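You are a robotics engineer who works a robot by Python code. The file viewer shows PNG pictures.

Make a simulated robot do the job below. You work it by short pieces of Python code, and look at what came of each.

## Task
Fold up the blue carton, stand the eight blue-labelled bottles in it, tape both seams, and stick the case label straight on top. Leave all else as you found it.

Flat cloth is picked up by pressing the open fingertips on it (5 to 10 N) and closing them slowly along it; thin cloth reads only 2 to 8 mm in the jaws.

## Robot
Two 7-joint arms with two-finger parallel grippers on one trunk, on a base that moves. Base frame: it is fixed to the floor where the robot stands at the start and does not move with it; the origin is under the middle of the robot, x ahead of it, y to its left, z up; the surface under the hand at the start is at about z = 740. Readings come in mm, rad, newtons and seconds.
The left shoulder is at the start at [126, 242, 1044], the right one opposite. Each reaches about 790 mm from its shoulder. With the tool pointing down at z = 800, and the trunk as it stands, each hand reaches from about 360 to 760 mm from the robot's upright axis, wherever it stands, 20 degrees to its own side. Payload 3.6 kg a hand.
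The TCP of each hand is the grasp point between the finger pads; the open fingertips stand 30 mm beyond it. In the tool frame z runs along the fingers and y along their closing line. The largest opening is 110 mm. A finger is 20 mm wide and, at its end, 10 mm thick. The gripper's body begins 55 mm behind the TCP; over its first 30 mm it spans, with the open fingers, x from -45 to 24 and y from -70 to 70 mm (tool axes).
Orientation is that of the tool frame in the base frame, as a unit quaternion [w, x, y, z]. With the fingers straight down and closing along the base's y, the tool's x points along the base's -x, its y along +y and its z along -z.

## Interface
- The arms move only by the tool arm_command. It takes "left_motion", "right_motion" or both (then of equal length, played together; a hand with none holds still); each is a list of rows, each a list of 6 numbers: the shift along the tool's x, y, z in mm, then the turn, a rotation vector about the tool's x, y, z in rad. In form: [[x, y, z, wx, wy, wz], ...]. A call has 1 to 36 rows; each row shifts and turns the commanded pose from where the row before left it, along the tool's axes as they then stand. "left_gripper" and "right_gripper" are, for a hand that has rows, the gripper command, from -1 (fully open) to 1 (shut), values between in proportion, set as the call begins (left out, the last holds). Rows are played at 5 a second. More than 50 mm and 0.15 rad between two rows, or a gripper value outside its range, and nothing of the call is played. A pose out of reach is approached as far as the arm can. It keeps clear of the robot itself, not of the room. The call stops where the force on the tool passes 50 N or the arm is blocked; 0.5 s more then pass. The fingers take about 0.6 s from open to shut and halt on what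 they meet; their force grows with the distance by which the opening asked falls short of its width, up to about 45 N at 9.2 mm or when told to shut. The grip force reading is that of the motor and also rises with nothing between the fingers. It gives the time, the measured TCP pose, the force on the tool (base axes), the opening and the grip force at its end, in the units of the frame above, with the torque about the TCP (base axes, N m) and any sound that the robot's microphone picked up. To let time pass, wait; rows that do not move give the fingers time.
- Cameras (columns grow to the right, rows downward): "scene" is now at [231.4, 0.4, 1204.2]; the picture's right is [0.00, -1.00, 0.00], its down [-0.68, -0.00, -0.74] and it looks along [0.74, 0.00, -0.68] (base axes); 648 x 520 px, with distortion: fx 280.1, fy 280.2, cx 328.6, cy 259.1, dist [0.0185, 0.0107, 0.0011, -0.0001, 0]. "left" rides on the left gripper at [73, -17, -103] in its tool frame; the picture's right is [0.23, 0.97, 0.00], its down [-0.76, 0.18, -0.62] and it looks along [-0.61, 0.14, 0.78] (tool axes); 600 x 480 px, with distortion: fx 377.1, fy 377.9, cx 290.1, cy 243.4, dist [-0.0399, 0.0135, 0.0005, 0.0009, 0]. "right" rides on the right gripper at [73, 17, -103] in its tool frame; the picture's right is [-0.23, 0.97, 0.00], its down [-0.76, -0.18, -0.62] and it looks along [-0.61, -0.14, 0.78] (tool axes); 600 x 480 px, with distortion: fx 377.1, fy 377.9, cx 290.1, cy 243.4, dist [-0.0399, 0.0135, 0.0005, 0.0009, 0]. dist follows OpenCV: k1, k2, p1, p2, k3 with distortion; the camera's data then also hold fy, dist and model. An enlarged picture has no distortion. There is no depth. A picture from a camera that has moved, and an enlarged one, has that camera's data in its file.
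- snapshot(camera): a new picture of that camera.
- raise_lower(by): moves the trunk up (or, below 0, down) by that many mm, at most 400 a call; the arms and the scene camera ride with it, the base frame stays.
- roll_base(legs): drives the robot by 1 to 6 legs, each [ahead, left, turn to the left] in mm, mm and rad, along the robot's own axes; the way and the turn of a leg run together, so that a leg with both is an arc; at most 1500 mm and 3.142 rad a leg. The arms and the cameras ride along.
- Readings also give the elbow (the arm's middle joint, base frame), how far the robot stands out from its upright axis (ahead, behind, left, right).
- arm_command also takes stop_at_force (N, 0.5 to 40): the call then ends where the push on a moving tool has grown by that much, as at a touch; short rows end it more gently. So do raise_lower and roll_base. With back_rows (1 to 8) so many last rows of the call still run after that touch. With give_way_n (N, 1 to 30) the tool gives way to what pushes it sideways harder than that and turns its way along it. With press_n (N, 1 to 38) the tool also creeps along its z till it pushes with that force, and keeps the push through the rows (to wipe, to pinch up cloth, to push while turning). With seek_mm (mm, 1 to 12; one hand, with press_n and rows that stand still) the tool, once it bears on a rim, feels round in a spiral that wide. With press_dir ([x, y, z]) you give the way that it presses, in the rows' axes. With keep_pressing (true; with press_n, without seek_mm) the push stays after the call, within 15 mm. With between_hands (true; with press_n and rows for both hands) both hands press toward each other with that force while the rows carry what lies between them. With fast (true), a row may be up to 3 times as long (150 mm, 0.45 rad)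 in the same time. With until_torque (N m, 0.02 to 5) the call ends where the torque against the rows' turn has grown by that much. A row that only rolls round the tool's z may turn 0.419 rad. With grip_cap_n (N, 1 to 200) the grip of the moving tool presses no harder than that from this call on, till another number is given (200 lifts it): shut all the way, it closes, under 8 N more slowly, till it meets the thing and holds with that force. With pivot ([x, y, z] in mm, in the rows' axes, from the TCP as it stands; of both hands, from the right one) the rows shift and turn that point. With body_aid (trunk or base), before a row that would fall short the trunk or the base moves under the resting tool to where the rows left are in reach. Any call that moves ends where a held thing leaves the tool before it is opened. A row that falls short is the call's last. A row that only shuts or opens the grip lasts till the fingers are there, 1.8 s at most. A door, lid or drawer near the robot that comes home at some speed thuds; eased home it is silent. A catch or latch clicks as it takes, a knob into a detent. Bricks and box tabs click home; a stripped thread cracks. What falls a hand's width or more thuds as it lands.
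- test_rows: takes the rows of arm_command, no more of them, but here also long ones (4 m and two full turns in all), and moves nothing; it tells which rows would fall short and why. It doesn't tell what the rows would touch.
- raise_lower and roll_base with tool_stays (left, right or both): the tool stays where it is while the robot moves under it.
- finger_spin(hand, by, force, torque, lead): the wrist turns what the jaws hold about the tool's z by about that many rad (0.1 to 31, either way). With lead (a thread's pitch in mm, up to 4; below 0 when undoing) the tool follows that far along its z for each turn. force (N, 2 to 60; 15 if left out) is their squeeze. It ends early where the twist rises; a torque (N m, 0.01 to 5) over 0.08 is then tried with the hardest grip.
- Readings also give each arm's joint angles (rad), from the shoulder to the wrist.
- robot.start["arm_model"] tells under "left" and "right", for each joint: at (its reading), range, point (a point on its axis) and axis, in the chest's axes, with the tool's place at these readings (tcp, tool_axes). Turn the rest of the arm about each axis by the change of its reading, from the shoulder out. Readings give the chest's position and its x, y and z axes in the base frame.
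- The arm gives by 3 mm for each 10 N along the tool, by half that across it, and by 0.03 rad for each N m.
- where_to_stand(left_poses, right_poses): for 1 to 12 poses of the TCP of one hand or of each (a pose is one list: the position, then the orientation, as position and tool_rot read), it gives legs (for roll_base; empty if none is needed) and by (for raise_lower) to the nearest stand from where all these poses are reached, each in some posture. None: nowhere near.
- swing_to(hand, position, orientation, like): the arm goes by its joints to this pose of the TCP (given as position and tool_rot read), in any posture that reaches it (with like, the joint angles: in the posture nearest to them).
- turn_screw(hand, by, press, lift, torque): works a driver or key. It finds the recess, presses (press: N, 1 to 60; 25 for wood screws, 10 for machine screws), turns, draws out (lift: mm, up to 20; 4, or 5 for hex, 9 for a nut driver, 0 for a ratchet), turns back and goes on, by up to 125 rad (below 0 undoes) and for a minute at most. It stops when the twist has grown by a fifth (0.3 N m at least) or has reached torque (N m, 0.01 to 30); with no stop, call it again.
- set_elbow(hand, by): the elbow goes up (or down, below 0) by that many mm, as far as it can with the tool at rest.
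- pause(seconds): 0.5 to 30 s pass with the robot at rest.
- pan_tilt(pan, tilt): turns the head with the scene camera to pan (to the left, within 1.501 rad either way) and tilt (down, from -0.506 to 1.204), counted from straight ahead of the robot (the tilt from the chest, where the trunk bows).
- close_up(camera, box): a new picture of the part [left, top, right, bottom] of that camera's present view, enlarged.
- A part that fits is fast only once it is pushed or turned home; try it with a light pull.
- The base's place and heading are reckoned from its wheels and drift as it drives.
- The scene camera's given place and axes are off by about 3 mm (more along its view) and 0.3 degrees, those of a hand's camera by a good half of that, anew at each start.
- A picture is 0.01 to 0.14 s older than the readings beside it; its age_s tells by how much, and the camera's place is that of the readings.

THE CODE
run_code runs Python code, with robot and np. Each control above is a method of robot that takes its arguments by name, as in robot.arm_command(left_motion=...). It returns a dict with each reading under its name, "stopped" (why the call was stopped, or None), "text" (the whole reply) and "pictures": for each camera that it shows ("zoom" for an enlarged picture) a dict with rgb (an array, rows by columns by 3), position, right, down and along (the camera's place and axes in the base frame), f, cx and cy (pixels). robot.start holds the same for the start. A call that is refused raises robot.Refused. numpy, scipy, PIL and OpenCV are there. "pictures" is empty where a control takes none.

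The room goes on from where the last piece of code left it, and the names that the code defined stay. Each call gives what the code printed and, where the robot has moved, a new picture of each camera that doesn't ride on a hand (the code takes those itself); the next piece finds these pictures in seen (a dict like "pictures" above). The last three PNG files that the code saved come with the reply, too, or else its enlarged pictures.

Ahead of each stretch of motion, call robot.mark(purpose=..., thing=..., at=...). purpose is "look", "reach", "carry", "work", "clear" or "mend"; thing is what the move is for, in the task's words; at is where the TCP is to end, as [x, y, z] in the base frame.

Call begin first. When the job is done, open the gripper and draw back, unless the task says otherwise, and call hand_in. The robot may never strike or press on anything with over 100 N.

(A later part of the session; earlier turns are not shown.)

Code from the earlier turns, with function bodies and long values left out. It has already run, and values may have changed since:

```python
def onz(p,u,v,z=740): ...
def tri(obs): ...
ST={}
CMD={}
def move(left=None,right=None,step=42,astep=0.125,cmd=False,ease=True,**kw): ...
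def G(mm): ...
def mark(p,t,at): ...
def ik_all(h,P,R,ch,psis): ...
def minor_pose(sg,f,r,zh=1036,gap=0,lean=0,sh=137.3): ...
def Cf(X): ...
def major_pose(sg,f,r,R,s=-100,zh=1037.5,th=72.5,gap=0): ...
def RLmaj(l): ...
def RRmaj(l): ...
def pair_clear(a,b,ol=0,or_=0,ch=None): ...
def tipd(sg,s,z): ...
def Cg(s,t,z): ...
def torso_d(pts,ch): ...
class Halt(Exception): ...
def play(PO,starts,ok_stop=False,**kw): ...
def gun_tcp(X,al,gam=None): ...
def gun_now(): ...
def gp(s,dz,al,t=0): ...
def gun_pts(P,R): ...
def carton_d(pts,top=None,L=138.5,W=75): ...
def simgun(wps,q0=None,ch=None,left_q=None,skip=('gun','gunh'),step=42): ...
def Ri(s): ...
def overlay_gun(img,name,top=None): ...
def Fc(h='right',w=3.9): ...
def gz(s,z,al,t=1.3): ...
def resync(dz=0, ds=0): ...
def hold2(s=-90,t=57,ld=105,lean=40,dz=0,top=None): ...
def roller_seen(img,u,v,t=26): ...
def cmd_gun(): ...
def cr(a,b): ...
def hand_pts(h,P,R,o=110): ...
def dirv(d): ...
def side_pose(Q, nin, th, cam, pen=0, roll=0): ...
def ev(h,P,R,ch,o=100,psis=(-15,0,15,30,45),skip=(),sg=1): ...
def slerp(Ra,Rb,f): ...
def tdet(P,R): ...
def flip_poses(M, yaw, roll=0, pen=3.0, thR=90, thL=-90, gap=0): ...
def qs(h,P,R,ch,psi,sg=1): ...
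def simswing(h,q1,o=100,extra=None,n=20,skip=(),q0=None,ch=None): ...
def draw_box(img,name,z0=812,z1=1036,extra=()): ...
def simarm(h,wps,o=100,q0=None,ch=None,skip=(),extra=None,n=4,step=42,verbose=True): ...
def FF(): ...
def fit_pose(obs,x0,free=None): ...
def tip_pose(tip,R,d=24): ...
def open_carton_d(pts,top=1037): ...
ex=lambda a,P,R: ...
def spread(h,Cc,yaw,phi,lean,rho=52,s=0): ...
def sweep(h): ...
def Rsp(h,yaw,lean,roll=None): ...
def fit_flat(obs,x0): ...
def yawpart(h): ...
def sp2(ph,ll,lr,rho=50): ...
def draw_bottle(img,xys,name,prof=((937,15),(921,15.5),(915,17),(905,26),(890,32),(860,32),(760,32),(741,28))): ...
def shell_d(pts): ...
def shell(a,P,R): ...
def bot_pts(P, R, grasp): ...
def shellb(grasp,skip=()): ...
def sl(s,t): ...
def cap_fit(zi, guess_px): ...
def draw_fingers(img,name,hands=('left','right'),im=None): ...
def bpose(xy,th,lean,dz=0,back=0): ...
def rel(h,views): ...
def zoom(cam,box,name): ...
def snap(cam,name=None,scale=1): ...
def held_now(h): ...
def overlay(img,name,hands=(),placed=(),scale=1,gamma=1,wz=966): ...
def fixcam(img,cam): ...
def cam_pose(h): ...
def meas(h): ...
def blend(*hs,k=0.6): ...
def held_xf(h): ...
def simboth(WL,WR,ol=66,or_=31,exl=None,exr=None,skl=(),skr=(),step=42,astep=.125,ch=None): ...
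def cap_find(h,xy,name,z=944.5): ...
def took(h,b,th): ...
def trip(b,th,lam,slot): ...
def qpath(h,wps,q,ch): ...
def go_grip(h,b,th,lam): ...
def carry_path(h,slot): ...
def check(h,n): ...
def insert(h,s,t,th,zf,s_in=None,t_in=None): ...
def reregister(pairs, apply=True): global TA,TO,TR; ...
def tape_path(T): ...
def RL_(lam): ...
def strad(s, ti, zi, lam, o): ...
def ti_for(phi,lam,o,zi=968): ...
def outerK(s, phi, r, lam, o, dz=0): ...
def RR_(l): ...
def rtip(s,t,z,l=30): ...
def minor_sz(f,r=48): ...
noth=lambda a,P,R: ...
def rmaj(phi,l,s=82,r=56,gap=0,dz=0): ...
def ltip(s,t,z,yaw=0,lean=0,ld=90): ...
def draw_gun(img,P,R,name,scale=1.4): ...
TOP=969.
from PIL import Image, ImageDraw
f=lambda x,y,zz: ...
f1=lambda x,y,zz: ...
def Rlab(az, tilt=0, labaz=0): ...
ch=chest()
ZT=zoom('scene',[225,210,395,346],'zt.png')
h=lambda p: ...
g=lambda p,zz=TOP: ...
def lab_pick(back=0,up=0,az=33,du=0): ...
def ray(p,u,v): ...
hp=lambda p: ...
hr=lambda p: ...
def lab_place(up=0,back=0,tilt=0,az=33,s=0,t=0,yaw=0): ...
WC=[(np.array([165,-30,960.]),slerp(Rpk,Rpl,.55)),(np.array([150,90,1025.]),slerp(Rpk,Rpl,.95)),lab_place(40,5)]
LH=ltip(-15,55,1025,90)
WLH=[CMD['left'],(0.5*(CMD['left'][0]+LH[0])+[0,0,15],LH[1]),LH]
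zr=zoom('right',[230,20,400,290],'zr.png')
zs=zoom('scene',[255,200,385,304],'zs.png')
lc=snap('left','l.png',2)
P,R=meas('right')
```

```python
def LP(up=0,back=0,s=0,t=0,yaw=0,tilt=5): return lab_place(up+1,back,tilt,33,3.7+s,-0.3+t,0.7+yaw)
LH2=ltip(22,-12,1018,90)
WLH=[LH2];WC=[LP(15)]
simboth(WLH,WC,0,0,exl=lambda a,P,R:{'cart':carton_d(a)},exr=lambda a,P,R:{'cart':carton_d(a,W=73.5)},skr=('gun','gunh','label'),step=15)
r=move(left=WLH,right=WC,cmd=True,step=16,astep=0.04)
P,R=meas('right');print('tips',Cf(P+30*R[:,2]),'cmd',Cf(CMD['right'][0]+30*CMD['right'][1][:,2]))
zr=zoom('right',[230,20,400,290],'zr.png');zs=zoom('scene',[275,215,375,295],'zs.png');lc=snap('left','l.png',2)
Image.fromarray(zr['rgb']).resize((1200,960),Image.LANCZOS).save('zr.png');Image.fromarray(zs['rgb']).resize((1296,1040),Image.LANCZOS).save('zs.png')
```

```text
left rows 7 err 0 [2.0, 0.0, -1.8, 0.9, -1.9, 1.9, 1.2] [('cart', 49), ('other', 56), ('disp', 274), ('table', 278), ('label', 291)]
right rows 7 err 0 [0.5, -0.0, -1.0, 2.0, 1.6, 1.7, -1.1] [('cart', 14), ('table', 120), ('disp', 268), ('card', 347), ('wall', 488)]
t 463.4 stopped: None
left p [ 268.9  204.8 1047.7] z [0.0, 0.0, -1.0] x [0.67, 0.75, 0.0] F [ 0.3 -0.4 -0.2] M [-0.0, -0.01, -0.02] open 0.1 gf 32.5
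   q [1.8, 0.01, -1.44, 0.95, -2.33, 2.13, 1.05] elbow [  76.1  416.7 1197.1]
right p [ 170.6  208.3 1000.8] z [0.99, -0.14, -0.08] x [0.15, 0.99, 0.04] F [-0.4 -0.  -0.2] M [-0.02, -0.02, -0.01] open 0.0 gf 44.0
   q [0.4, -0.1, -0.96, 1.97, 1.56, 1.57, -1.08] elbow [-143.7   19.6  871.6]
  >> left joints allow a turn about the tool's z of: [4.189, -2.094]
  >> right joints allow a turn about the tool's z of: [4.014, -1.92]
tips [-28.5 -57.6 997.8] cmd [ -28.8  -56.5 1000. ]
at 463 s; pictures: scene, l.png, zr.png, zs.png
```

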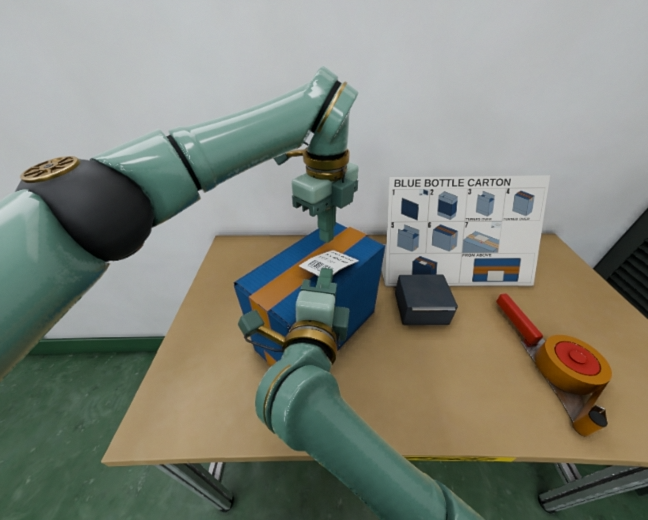

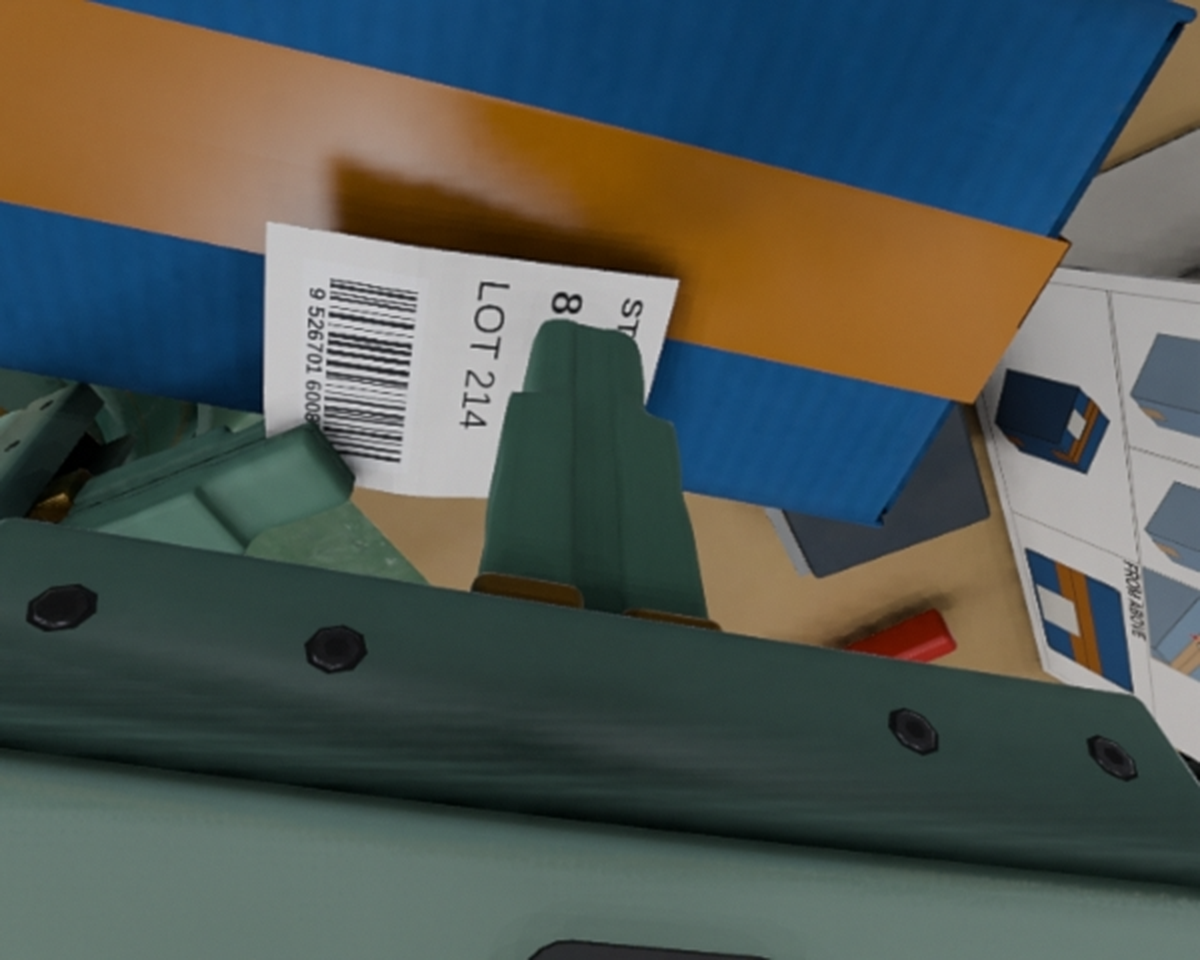

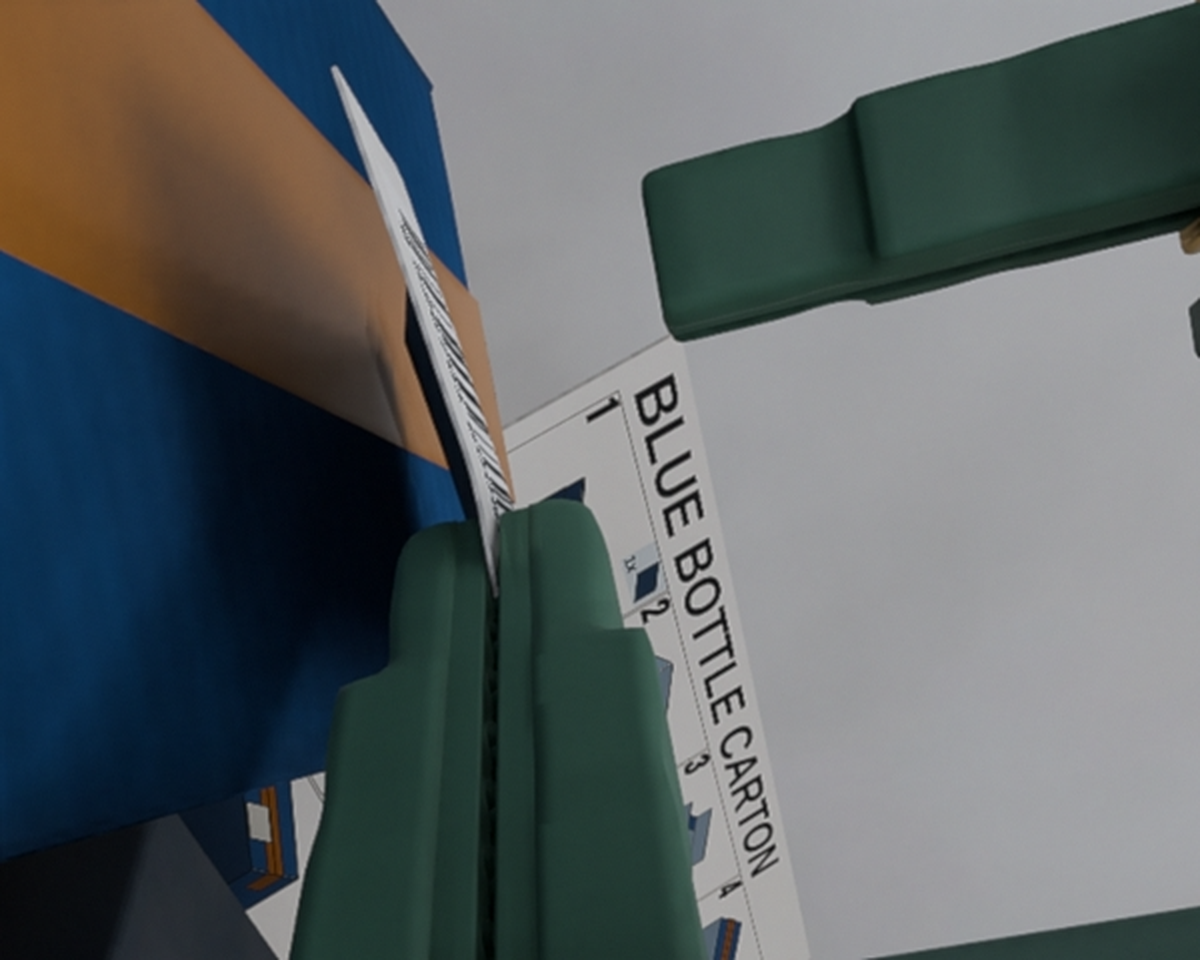

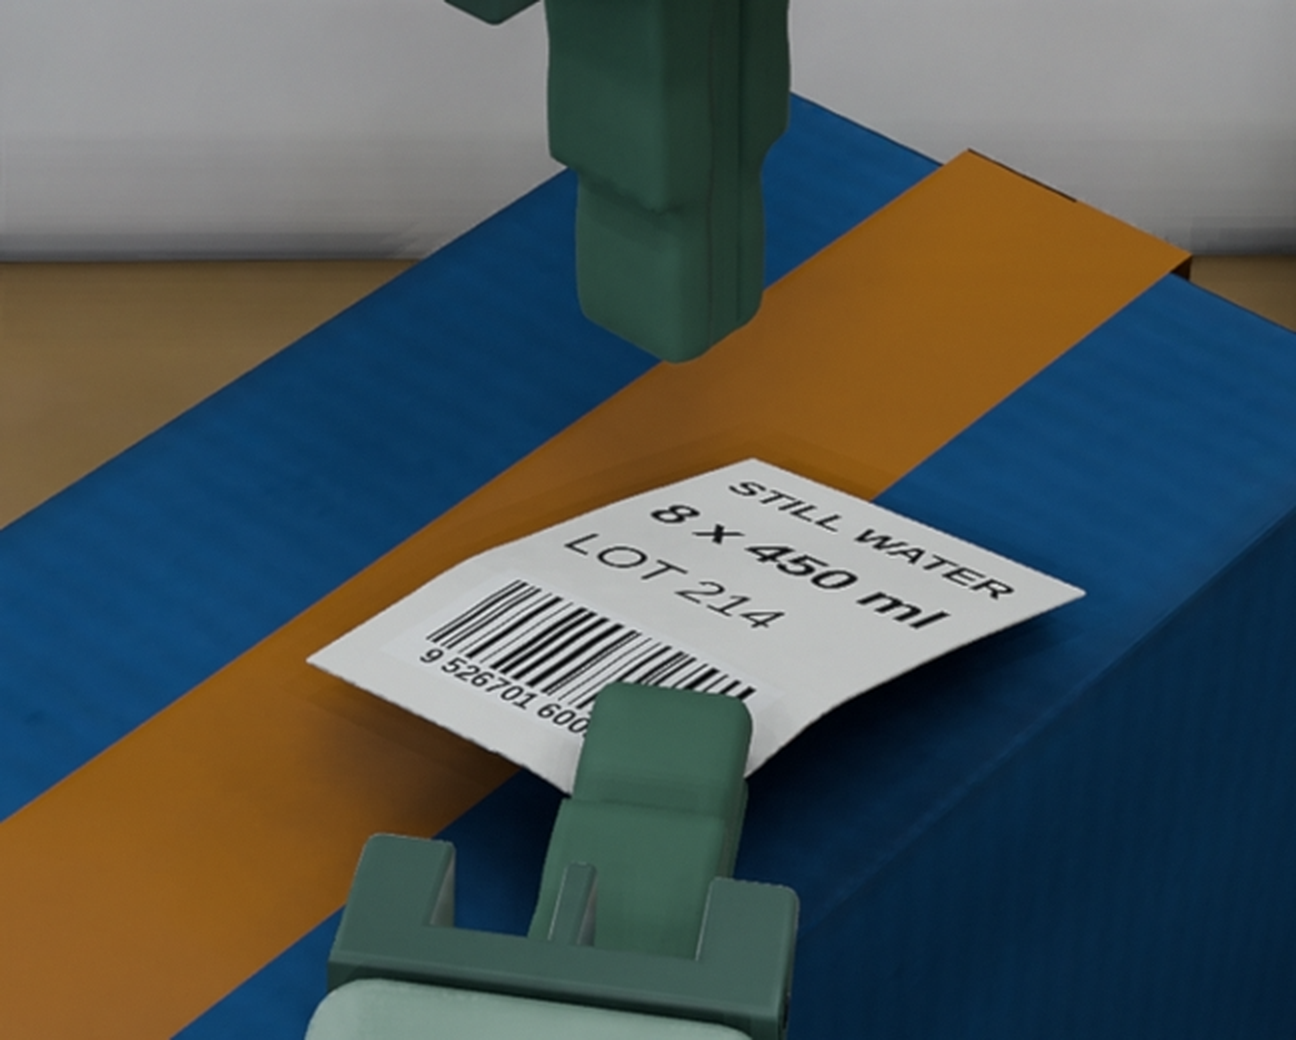

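```python
for nm,obs in(('NL',[(zs,*hp((307,660))),(lc,*hp((268,222)))]),('FL',[(zs,*hp((754,458))),(lc,*hp((680,280)))]),('NL3',[(zs,*hp((307,660))),(lc,*hp((268,222))),(zr,*hr((336,66)))]),('FL3',[(zs,*hp((754,458))),(lc,*hp((680,280))),(zr,*hr((406,341)))]),
 ('tapeFL',[(zs,*hp((968,149))),(lc,*hp((1066,240)))]),('tapeFR',[(zs,*hp((1191,257))),(lc,*hp((974,403)))])):
    X,e=tri(obs);print(nm,Cf(X),e)
print('tape edges',[Cf(onz(lc,*hp(p),970)) for p in[(0,200),(262,254),(668,340),(100,0),(500,98)]])
print('right edge',[Cf(onz(lc,*hp(p),968)) for p in[(0,370),(260,413),(690,492),(878,521)]])
for zz in(980,982,984,986): print('FR',Cf(onz(zs,*hp((1086,593)),zz)))
P,R=meas('left');print('left tips',Cf(P+30*R[:,2]),Cf(CMD['left'][0]+30*CMD['left'][1][:,2]))
```

```text
NL [-47.6  -4.6 994.7] [0.3, 0.3]
FL [ 45.4  -6.1 973.4] [0.4, 0.4]
NL3 [-47.6  -5.2 993.8] [0.9, 0.7, 1.1]
FL3 [ 45.8  -6.6 972.2] [1.2, 0.5, 1.1]
tapeFL [137.6  24.1 968.9] [0.9, 0.9]
tapeFR [139.1 -23.5 969. ] [0.2, 0.2]
tape edges [array([-119.9,  -23.3,  970. ]), array([-57.7, -23.6, 970. ]), array([ 47.8, -24.1, 970. ]), array([-89.5,  25.1, 970. ]), array([ -5.4,  24.4, 970. ])]
right edge [array([-132.8,  -75.1,  968. ]), array([-60.4, -73.7, 968. ]), array([ 70.4, -73.8, 968. ]), array([133.6, -71.7, 968. ])]
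FR [ 48.6 -68.  980. ]
FR [ 46.8 -69.3 982. ]
FR [ 44.9 -70.5 984. ]
FR [ 43.  -71.7 986. ]
left tips [  22.2  -10.8 1018.2] [  22.  -12. 1018.]
at 463 s; pictures: none, as the robot has not moved
```

```python
LPc=lambda up=0,back=0: LP(up,back,0.3,0.3,0.4)
WC=[LPc(2.5),LPc(2.5)];WLH=[ltip(28,-24,992,90),ltip(29,-27,976,90)]
mark('work','case label (stick on)',ltip(29,-27,967,90)[0])
r=move(left=WLH,right=WC,cmd=True,step=7,astep=0.04,quiet=True)
P,R=meas('right');print('tips',Cf(P+30*R[:,2]),ST['right_force'],ST['left_force'],[l for l in ST['text'].split('\n') if 'heard' in l])
P,R=meas('left');print('left tips',Cf(P+30*R[:,2]))
zr=zoom('right',[230,20,400,290],'zr.png');zs=zoom('scene',[275,215,375,295],'zs.png');lc=snap('left','l.png',2)
Image.fromarray(zr['rgb']).resize((1200,960),Image.LANCZOS).save('zr.png');Image.fromarray(zs['rgb']).resize((1296,1040),Image.LANCZOS).save('zs.png')
```

```text
tips [-25.7 -55.9 988.5] [-0.8, 0.1, 0.3] [0.1, 0.1, 0.0] []
left tips [ 29.4 -26.3 976.1]
at 465 s; pictures: scene, l.png, zr.png, zs.png
```

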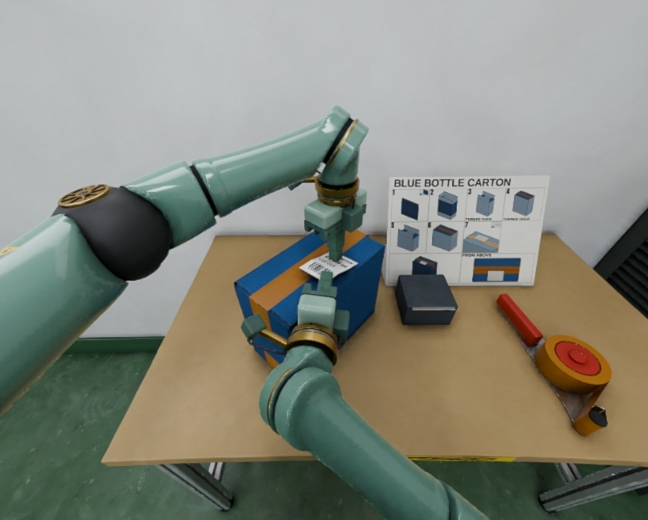

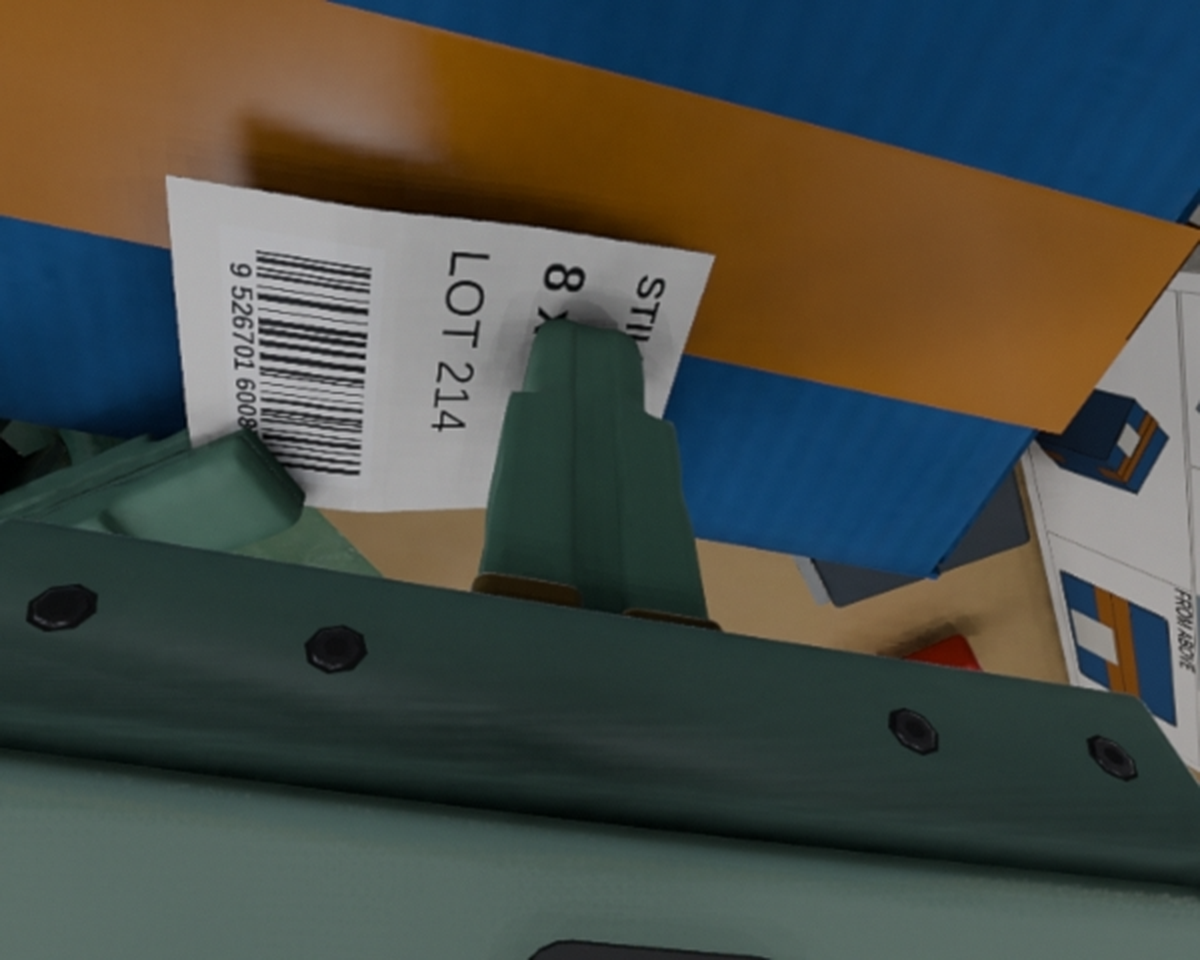

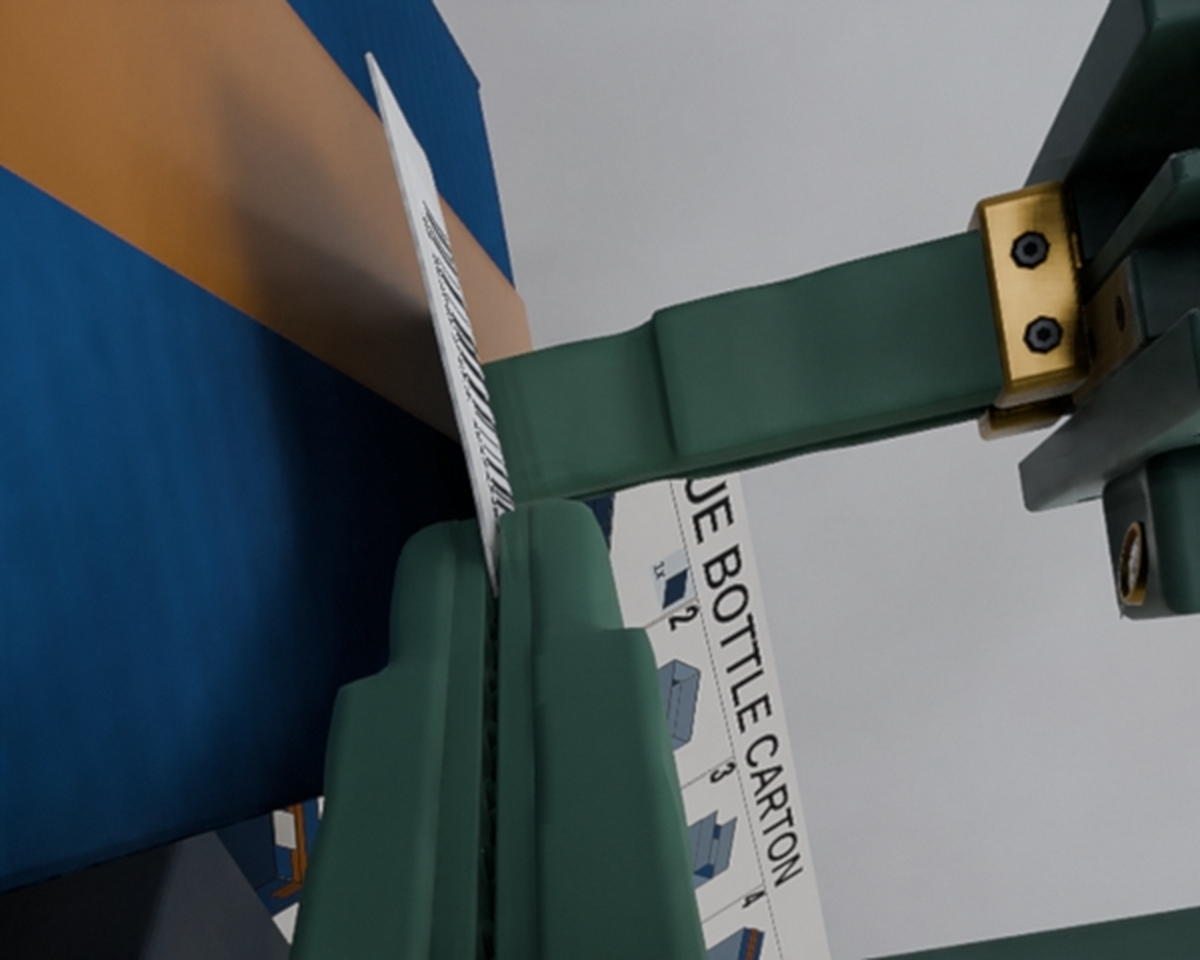

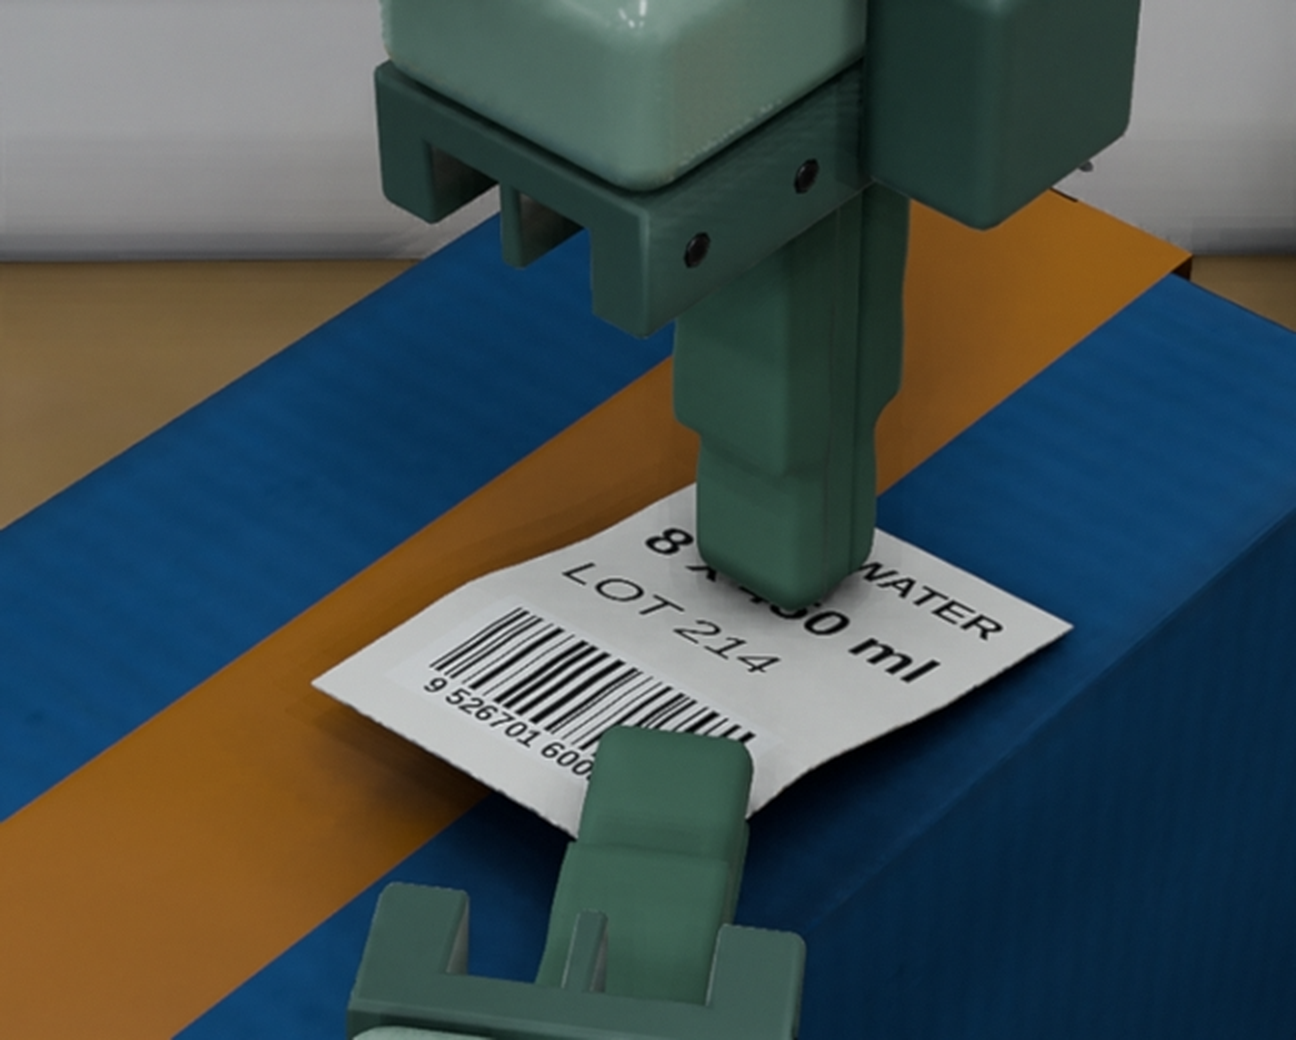

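```python
X,e=tri([(zs,*hp((312,684))),(lc,*hp((167,176)))]);print('NL',Cf(X),e)
print('FL',Cf(onz(lc,*hp((715,255)),970.3)),'far edge',Cf(onz(lc,*hp((665,415)),971.5)))
print('tape edges',[Cf(onz(lc,*hp(p),969.7)) for p in[(0,215),(168,248),(686,355),(1060,431),(330,0),(1198,230)]])
for zz in(971,973,975): print('FR',Cf(onz(zs,*hp((1074,626)),zz)))
```

```text
NL [-44.6  -1.5 986. ] [0.3, 0.3]
FL [ 48.7   0.2 970.3] far edge [ 49.6 -35.8 971.5]
tape edges [array([-83.9, -21.8, 969.7]), array([-53.3, -21.7, 969.7]), array([ 50.1, -21.7, 969.7]), array([138.7, -20.6, 969.7]), array([-24.2,  26.1, 969.7]), array([136.6,  26.1, 969.7])]
FR [ 49.9 -65.5 971. ]
FR [ 48.1 -66.7 973. ]
FR [ 46.2 -68.  975. ]
at 465 s; pictures: none, as the robot has not moved
```

```python
r=move(left=[ltip(29,-27,971.5,90),ltip(29,-27,967.8,90)],right=[LPc(1.2),LPc(1.2)],cmd=True,step=3,astep=0.04,quiet=True,hold=1)
P,R=meas('right');print('tips',Cf(P+30*R[:,2]),ST['right_force'],ST['left_force'],[l for l in ST['text'].split('\n') if 'heard' in l])
P,R=meas('left');print('left tips',Cf(P+30*R[:,2]))
zr=zoom('right',[230,20,400,290],'zr.png');zs=zoom('scene',[275,215,375,295],'zs.png');lc=snap('left','l.png',2)
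Image.fromarray(zr['rgb']).resize((1200,960),Image.LANCZOS).save('zr.png');Image.fromarray(zs['rgb']).resize((1296,1040),Image.LANCZOS).save('zs.png')
```

```text
tips [-26.1 -56.8 985.8] [0.0, 0.2, -0.4] [-1.3, -0.6, 0.7] []
left tips [ 29.9 -28.3 969.2]
at 466 s; pictures: scene, l.png, zr.png, zs.png
```

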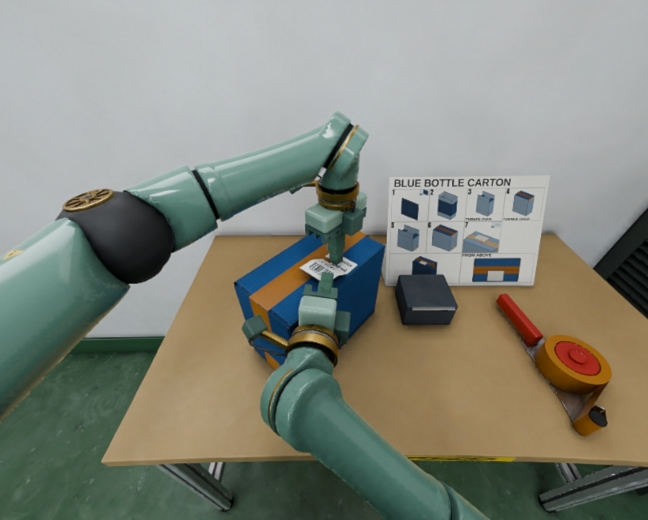

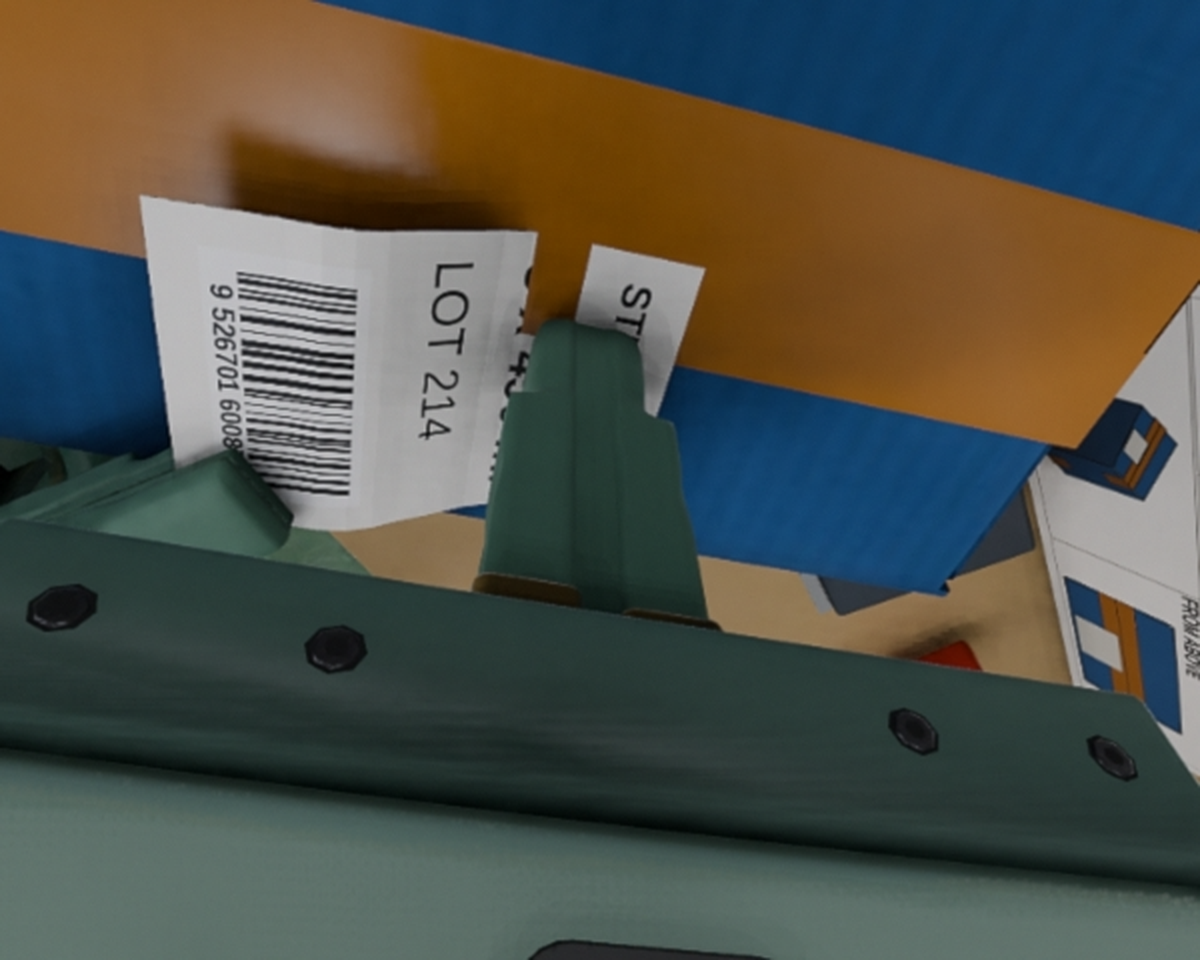

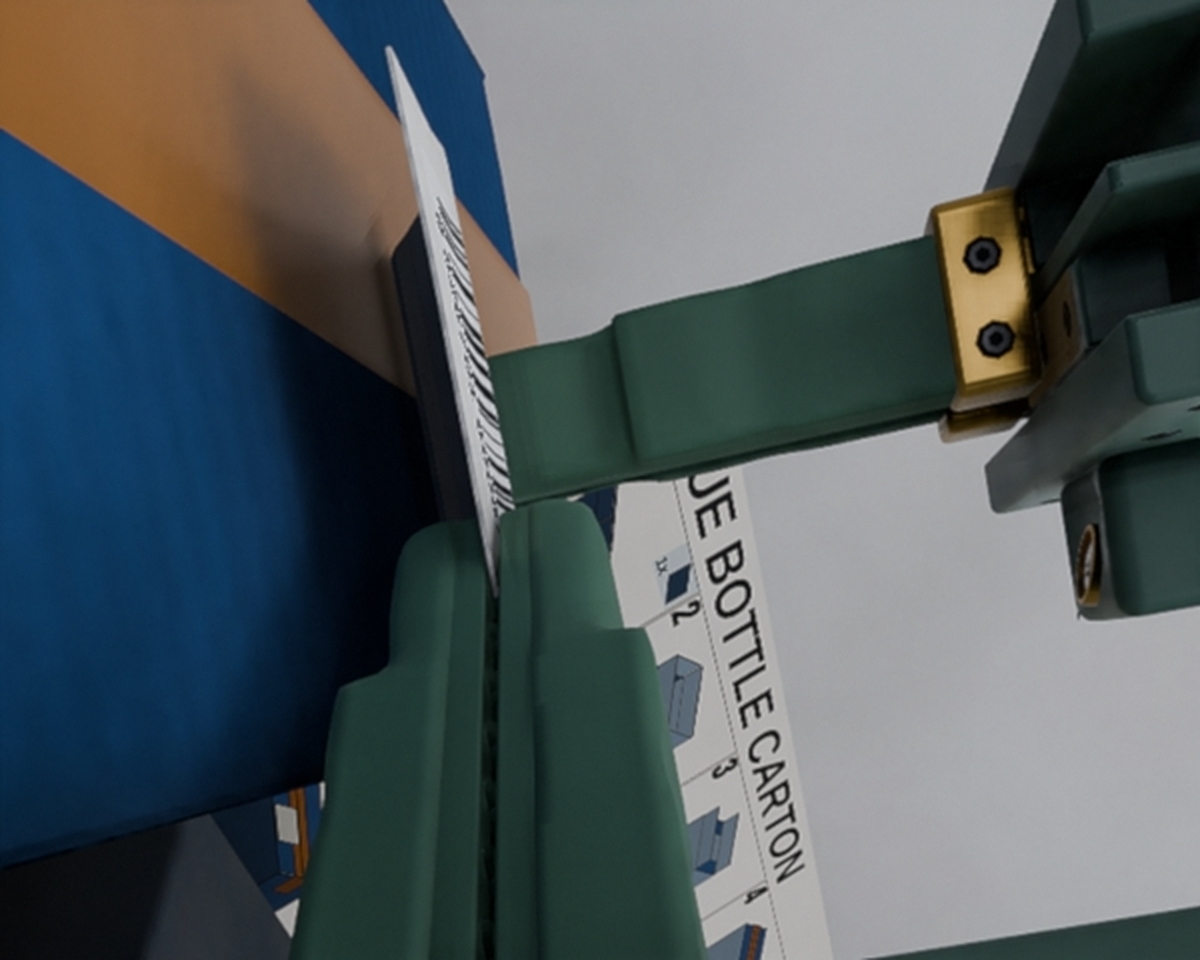

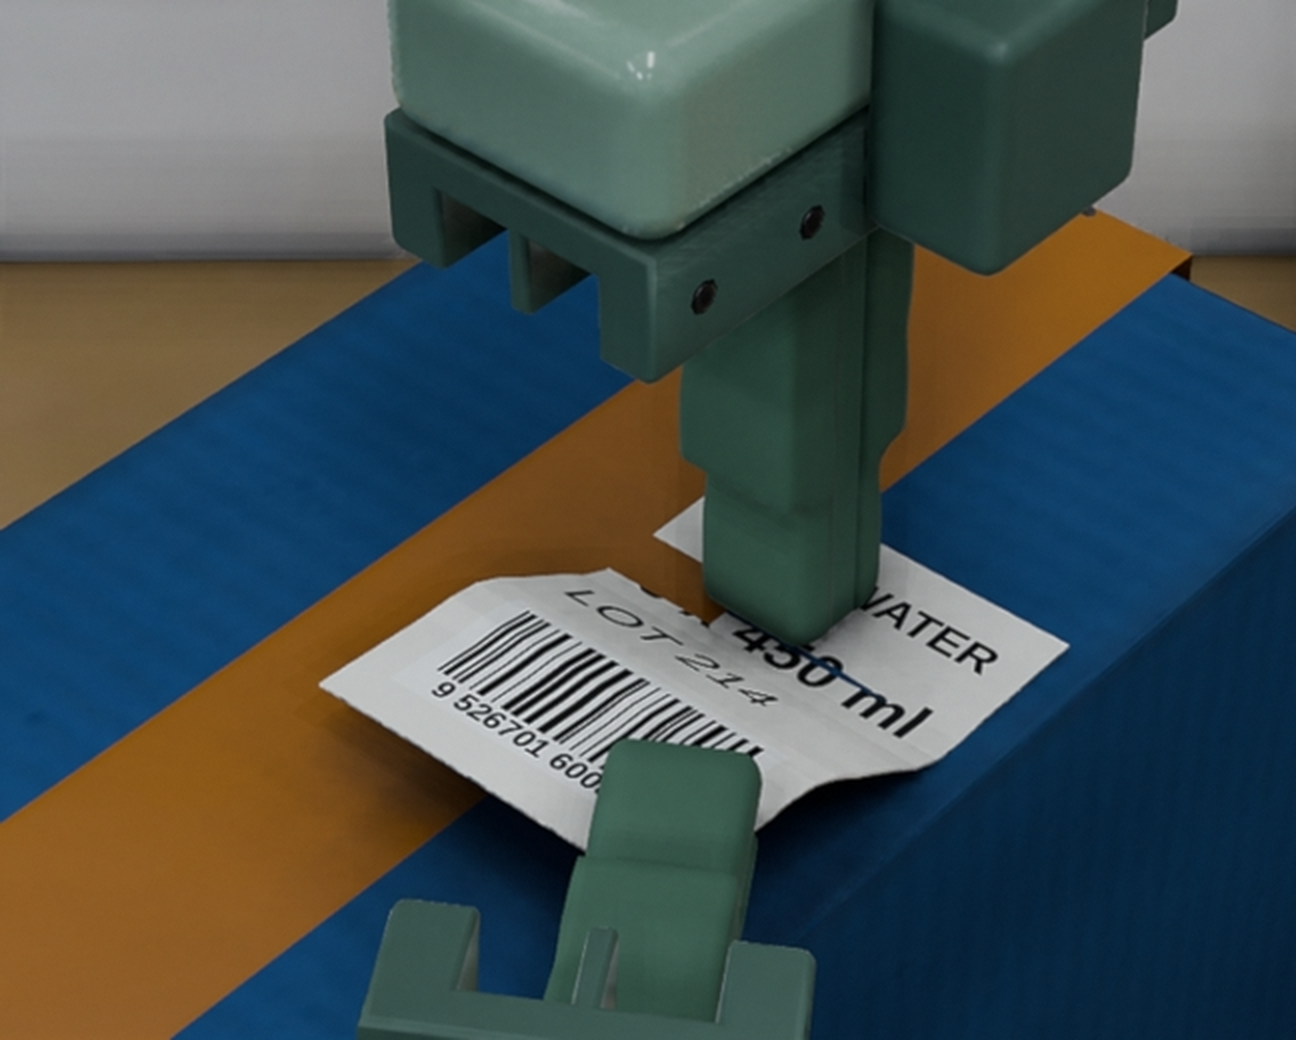

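```python
r=move(left=[ltip(29,-27,966.3,90)],cmd=True,step=3,astep=0.04,quiet=True,hold=2)
print(ST['right_force'],ST['left_force'],[l for l in ST['text'].split('\n') if 'heard' in l or 'mean' in l])
P,R=meas('left');print('left tips',Cf(P+30*R[:,2]))
zs=zoom('scene',[275,215,375,295],'zs.png');lc=snap('left','l.png',2)
Image.fromarray(zs['rgb']).resize((1296,1040),Image.LANCZOS).save('zs.png')
```

```text
[1.1, -0.7, -1.4] [0.1, -0.6, 6.1] ['left_mean force: [-1.02, 0.28, 5.54]', 'right_mean force: [1.4, -0.49, -0.85]']
left tips [ 29.8 -28.3 969.2]
at 467 s; pictures: scene, l.png, zs.png
```

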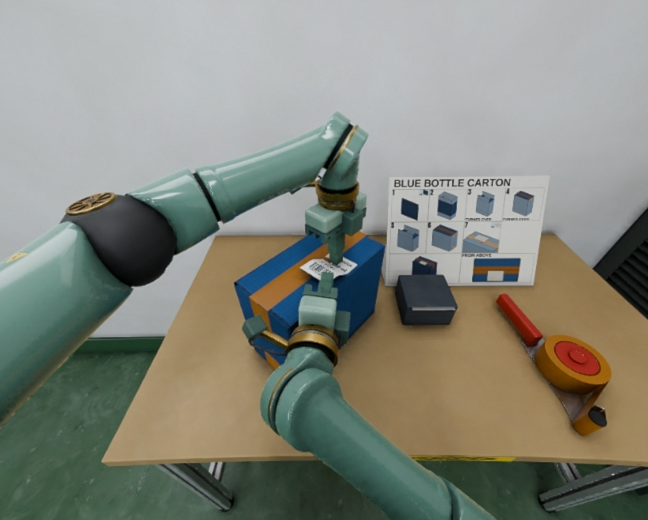

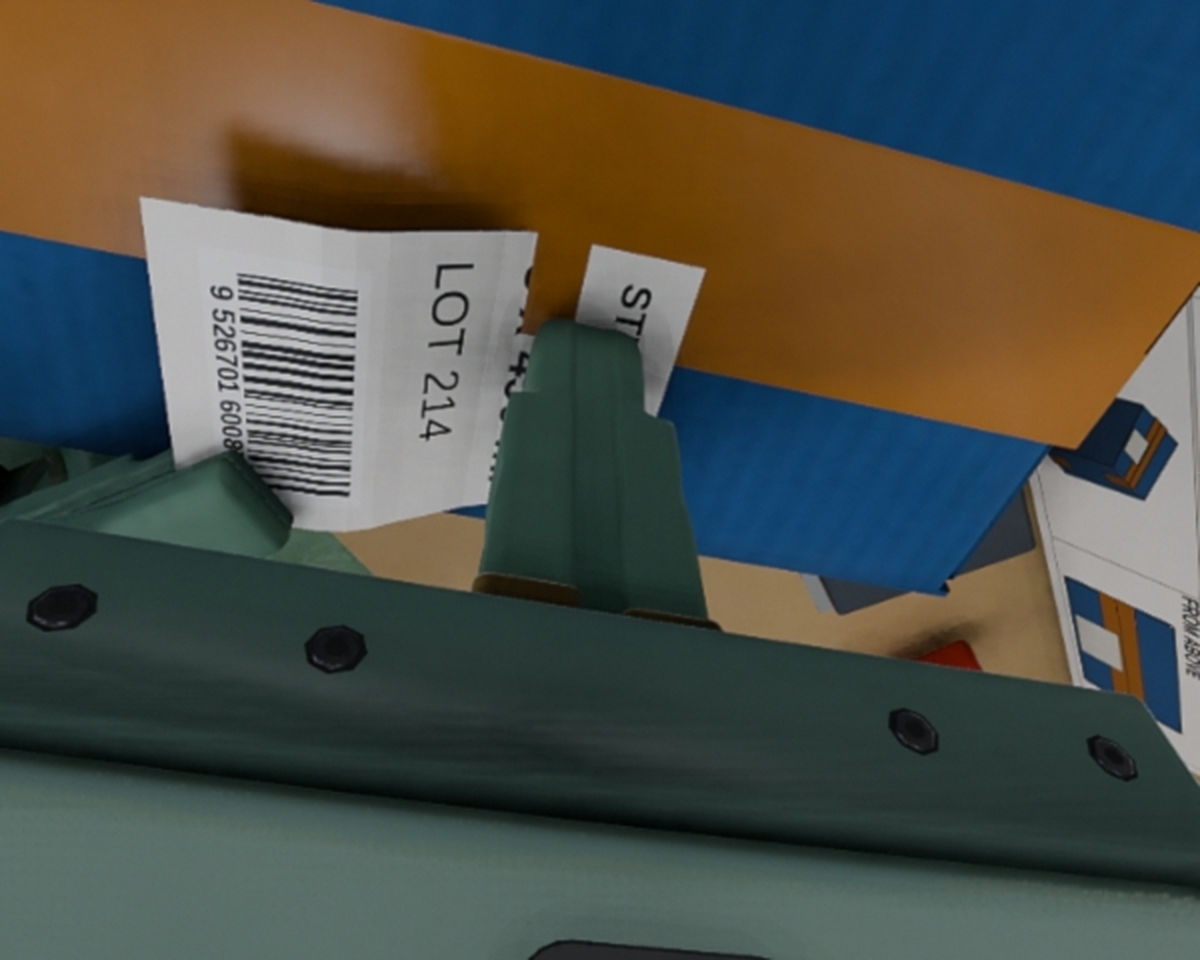

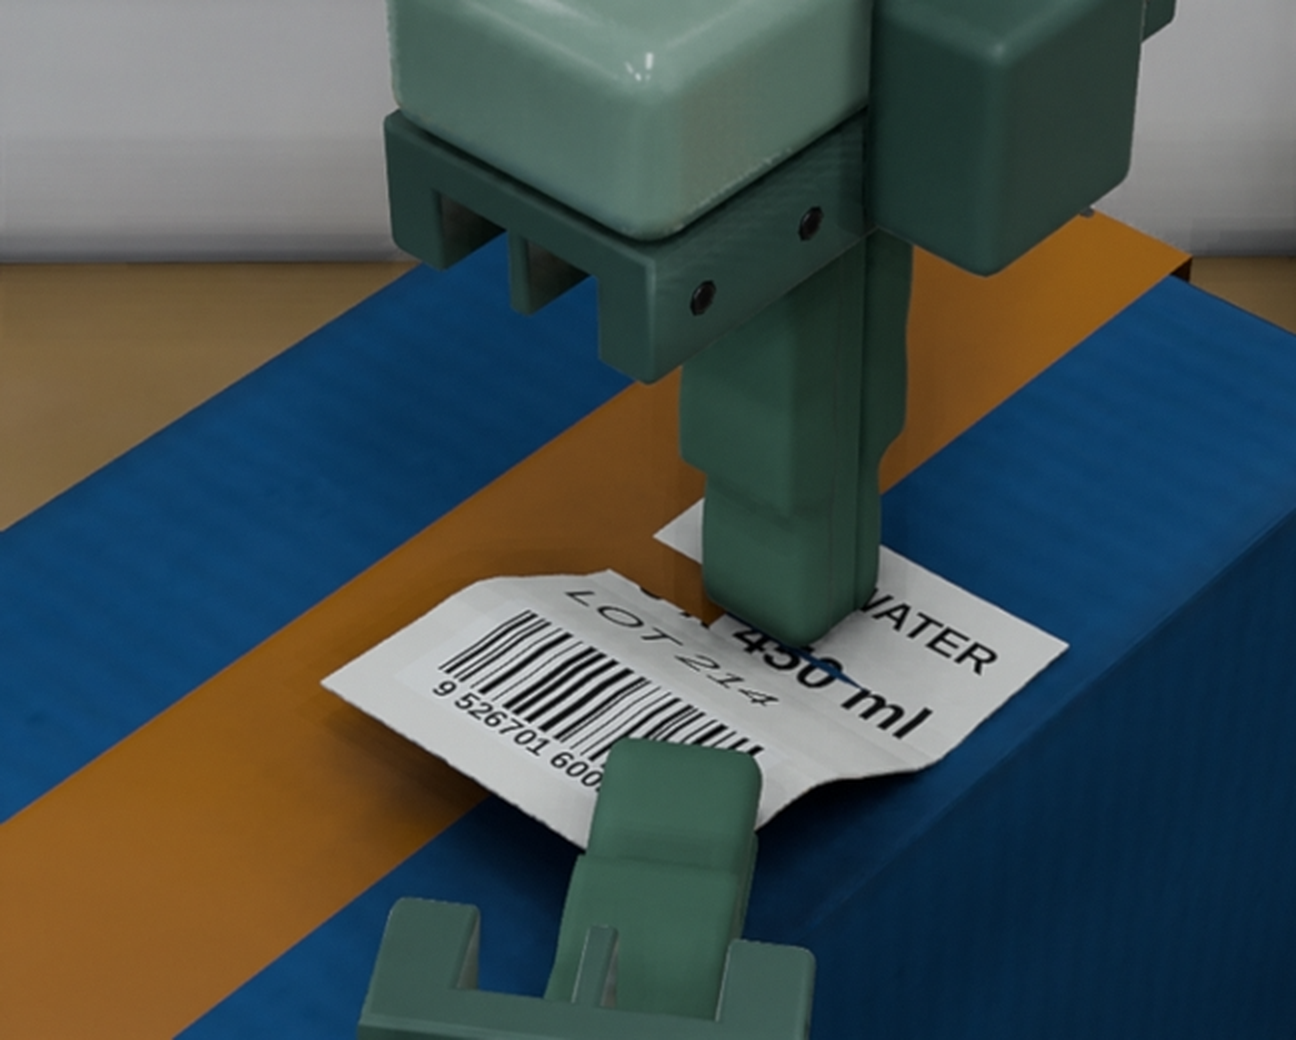

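```python
mark('clear','case label',LPc(4,45)[0])
r=move(right=[LPc(1.2)],cmd=True,rg=G(5.5),hold=1,quiet=True)
print(ST['right_opening'],ST['right_force'],ST['left_force'])
r=move(right=[LPc(1.2,22),LPc(3,48)],cmd=True,step=9,quiet=True)
print(r['stopped'],ST['right_opening'],ST['right_force'],ST['left_force'],[l for l in ST['text'].split('\n') if 'heard' in l or 'mean' in l])
zr=zoom('right',[230,20,400,290],'zr.png');zs=zoom('scene',[275,215,375,295],'zs.png');lc=snap('left','l.png',2)
Image.fromarray(zr['rgb']).resize((1200,960),Image.LANCZOS).save('zr.png');Image.fromarray(zs['rgb']).resize((1296,1040),Image.LANCZOS).save('zs.png')
```

```text
5.8 [-0.1, 0.3, 0.2] [-1.0, -0.2, 6.7]
None 5.8 [0.2, 0.6, -0.4] [-1.1, 1.1, 5.6] []
at 471 s; pictures: scene, l.png, zr.png, zs.png
```

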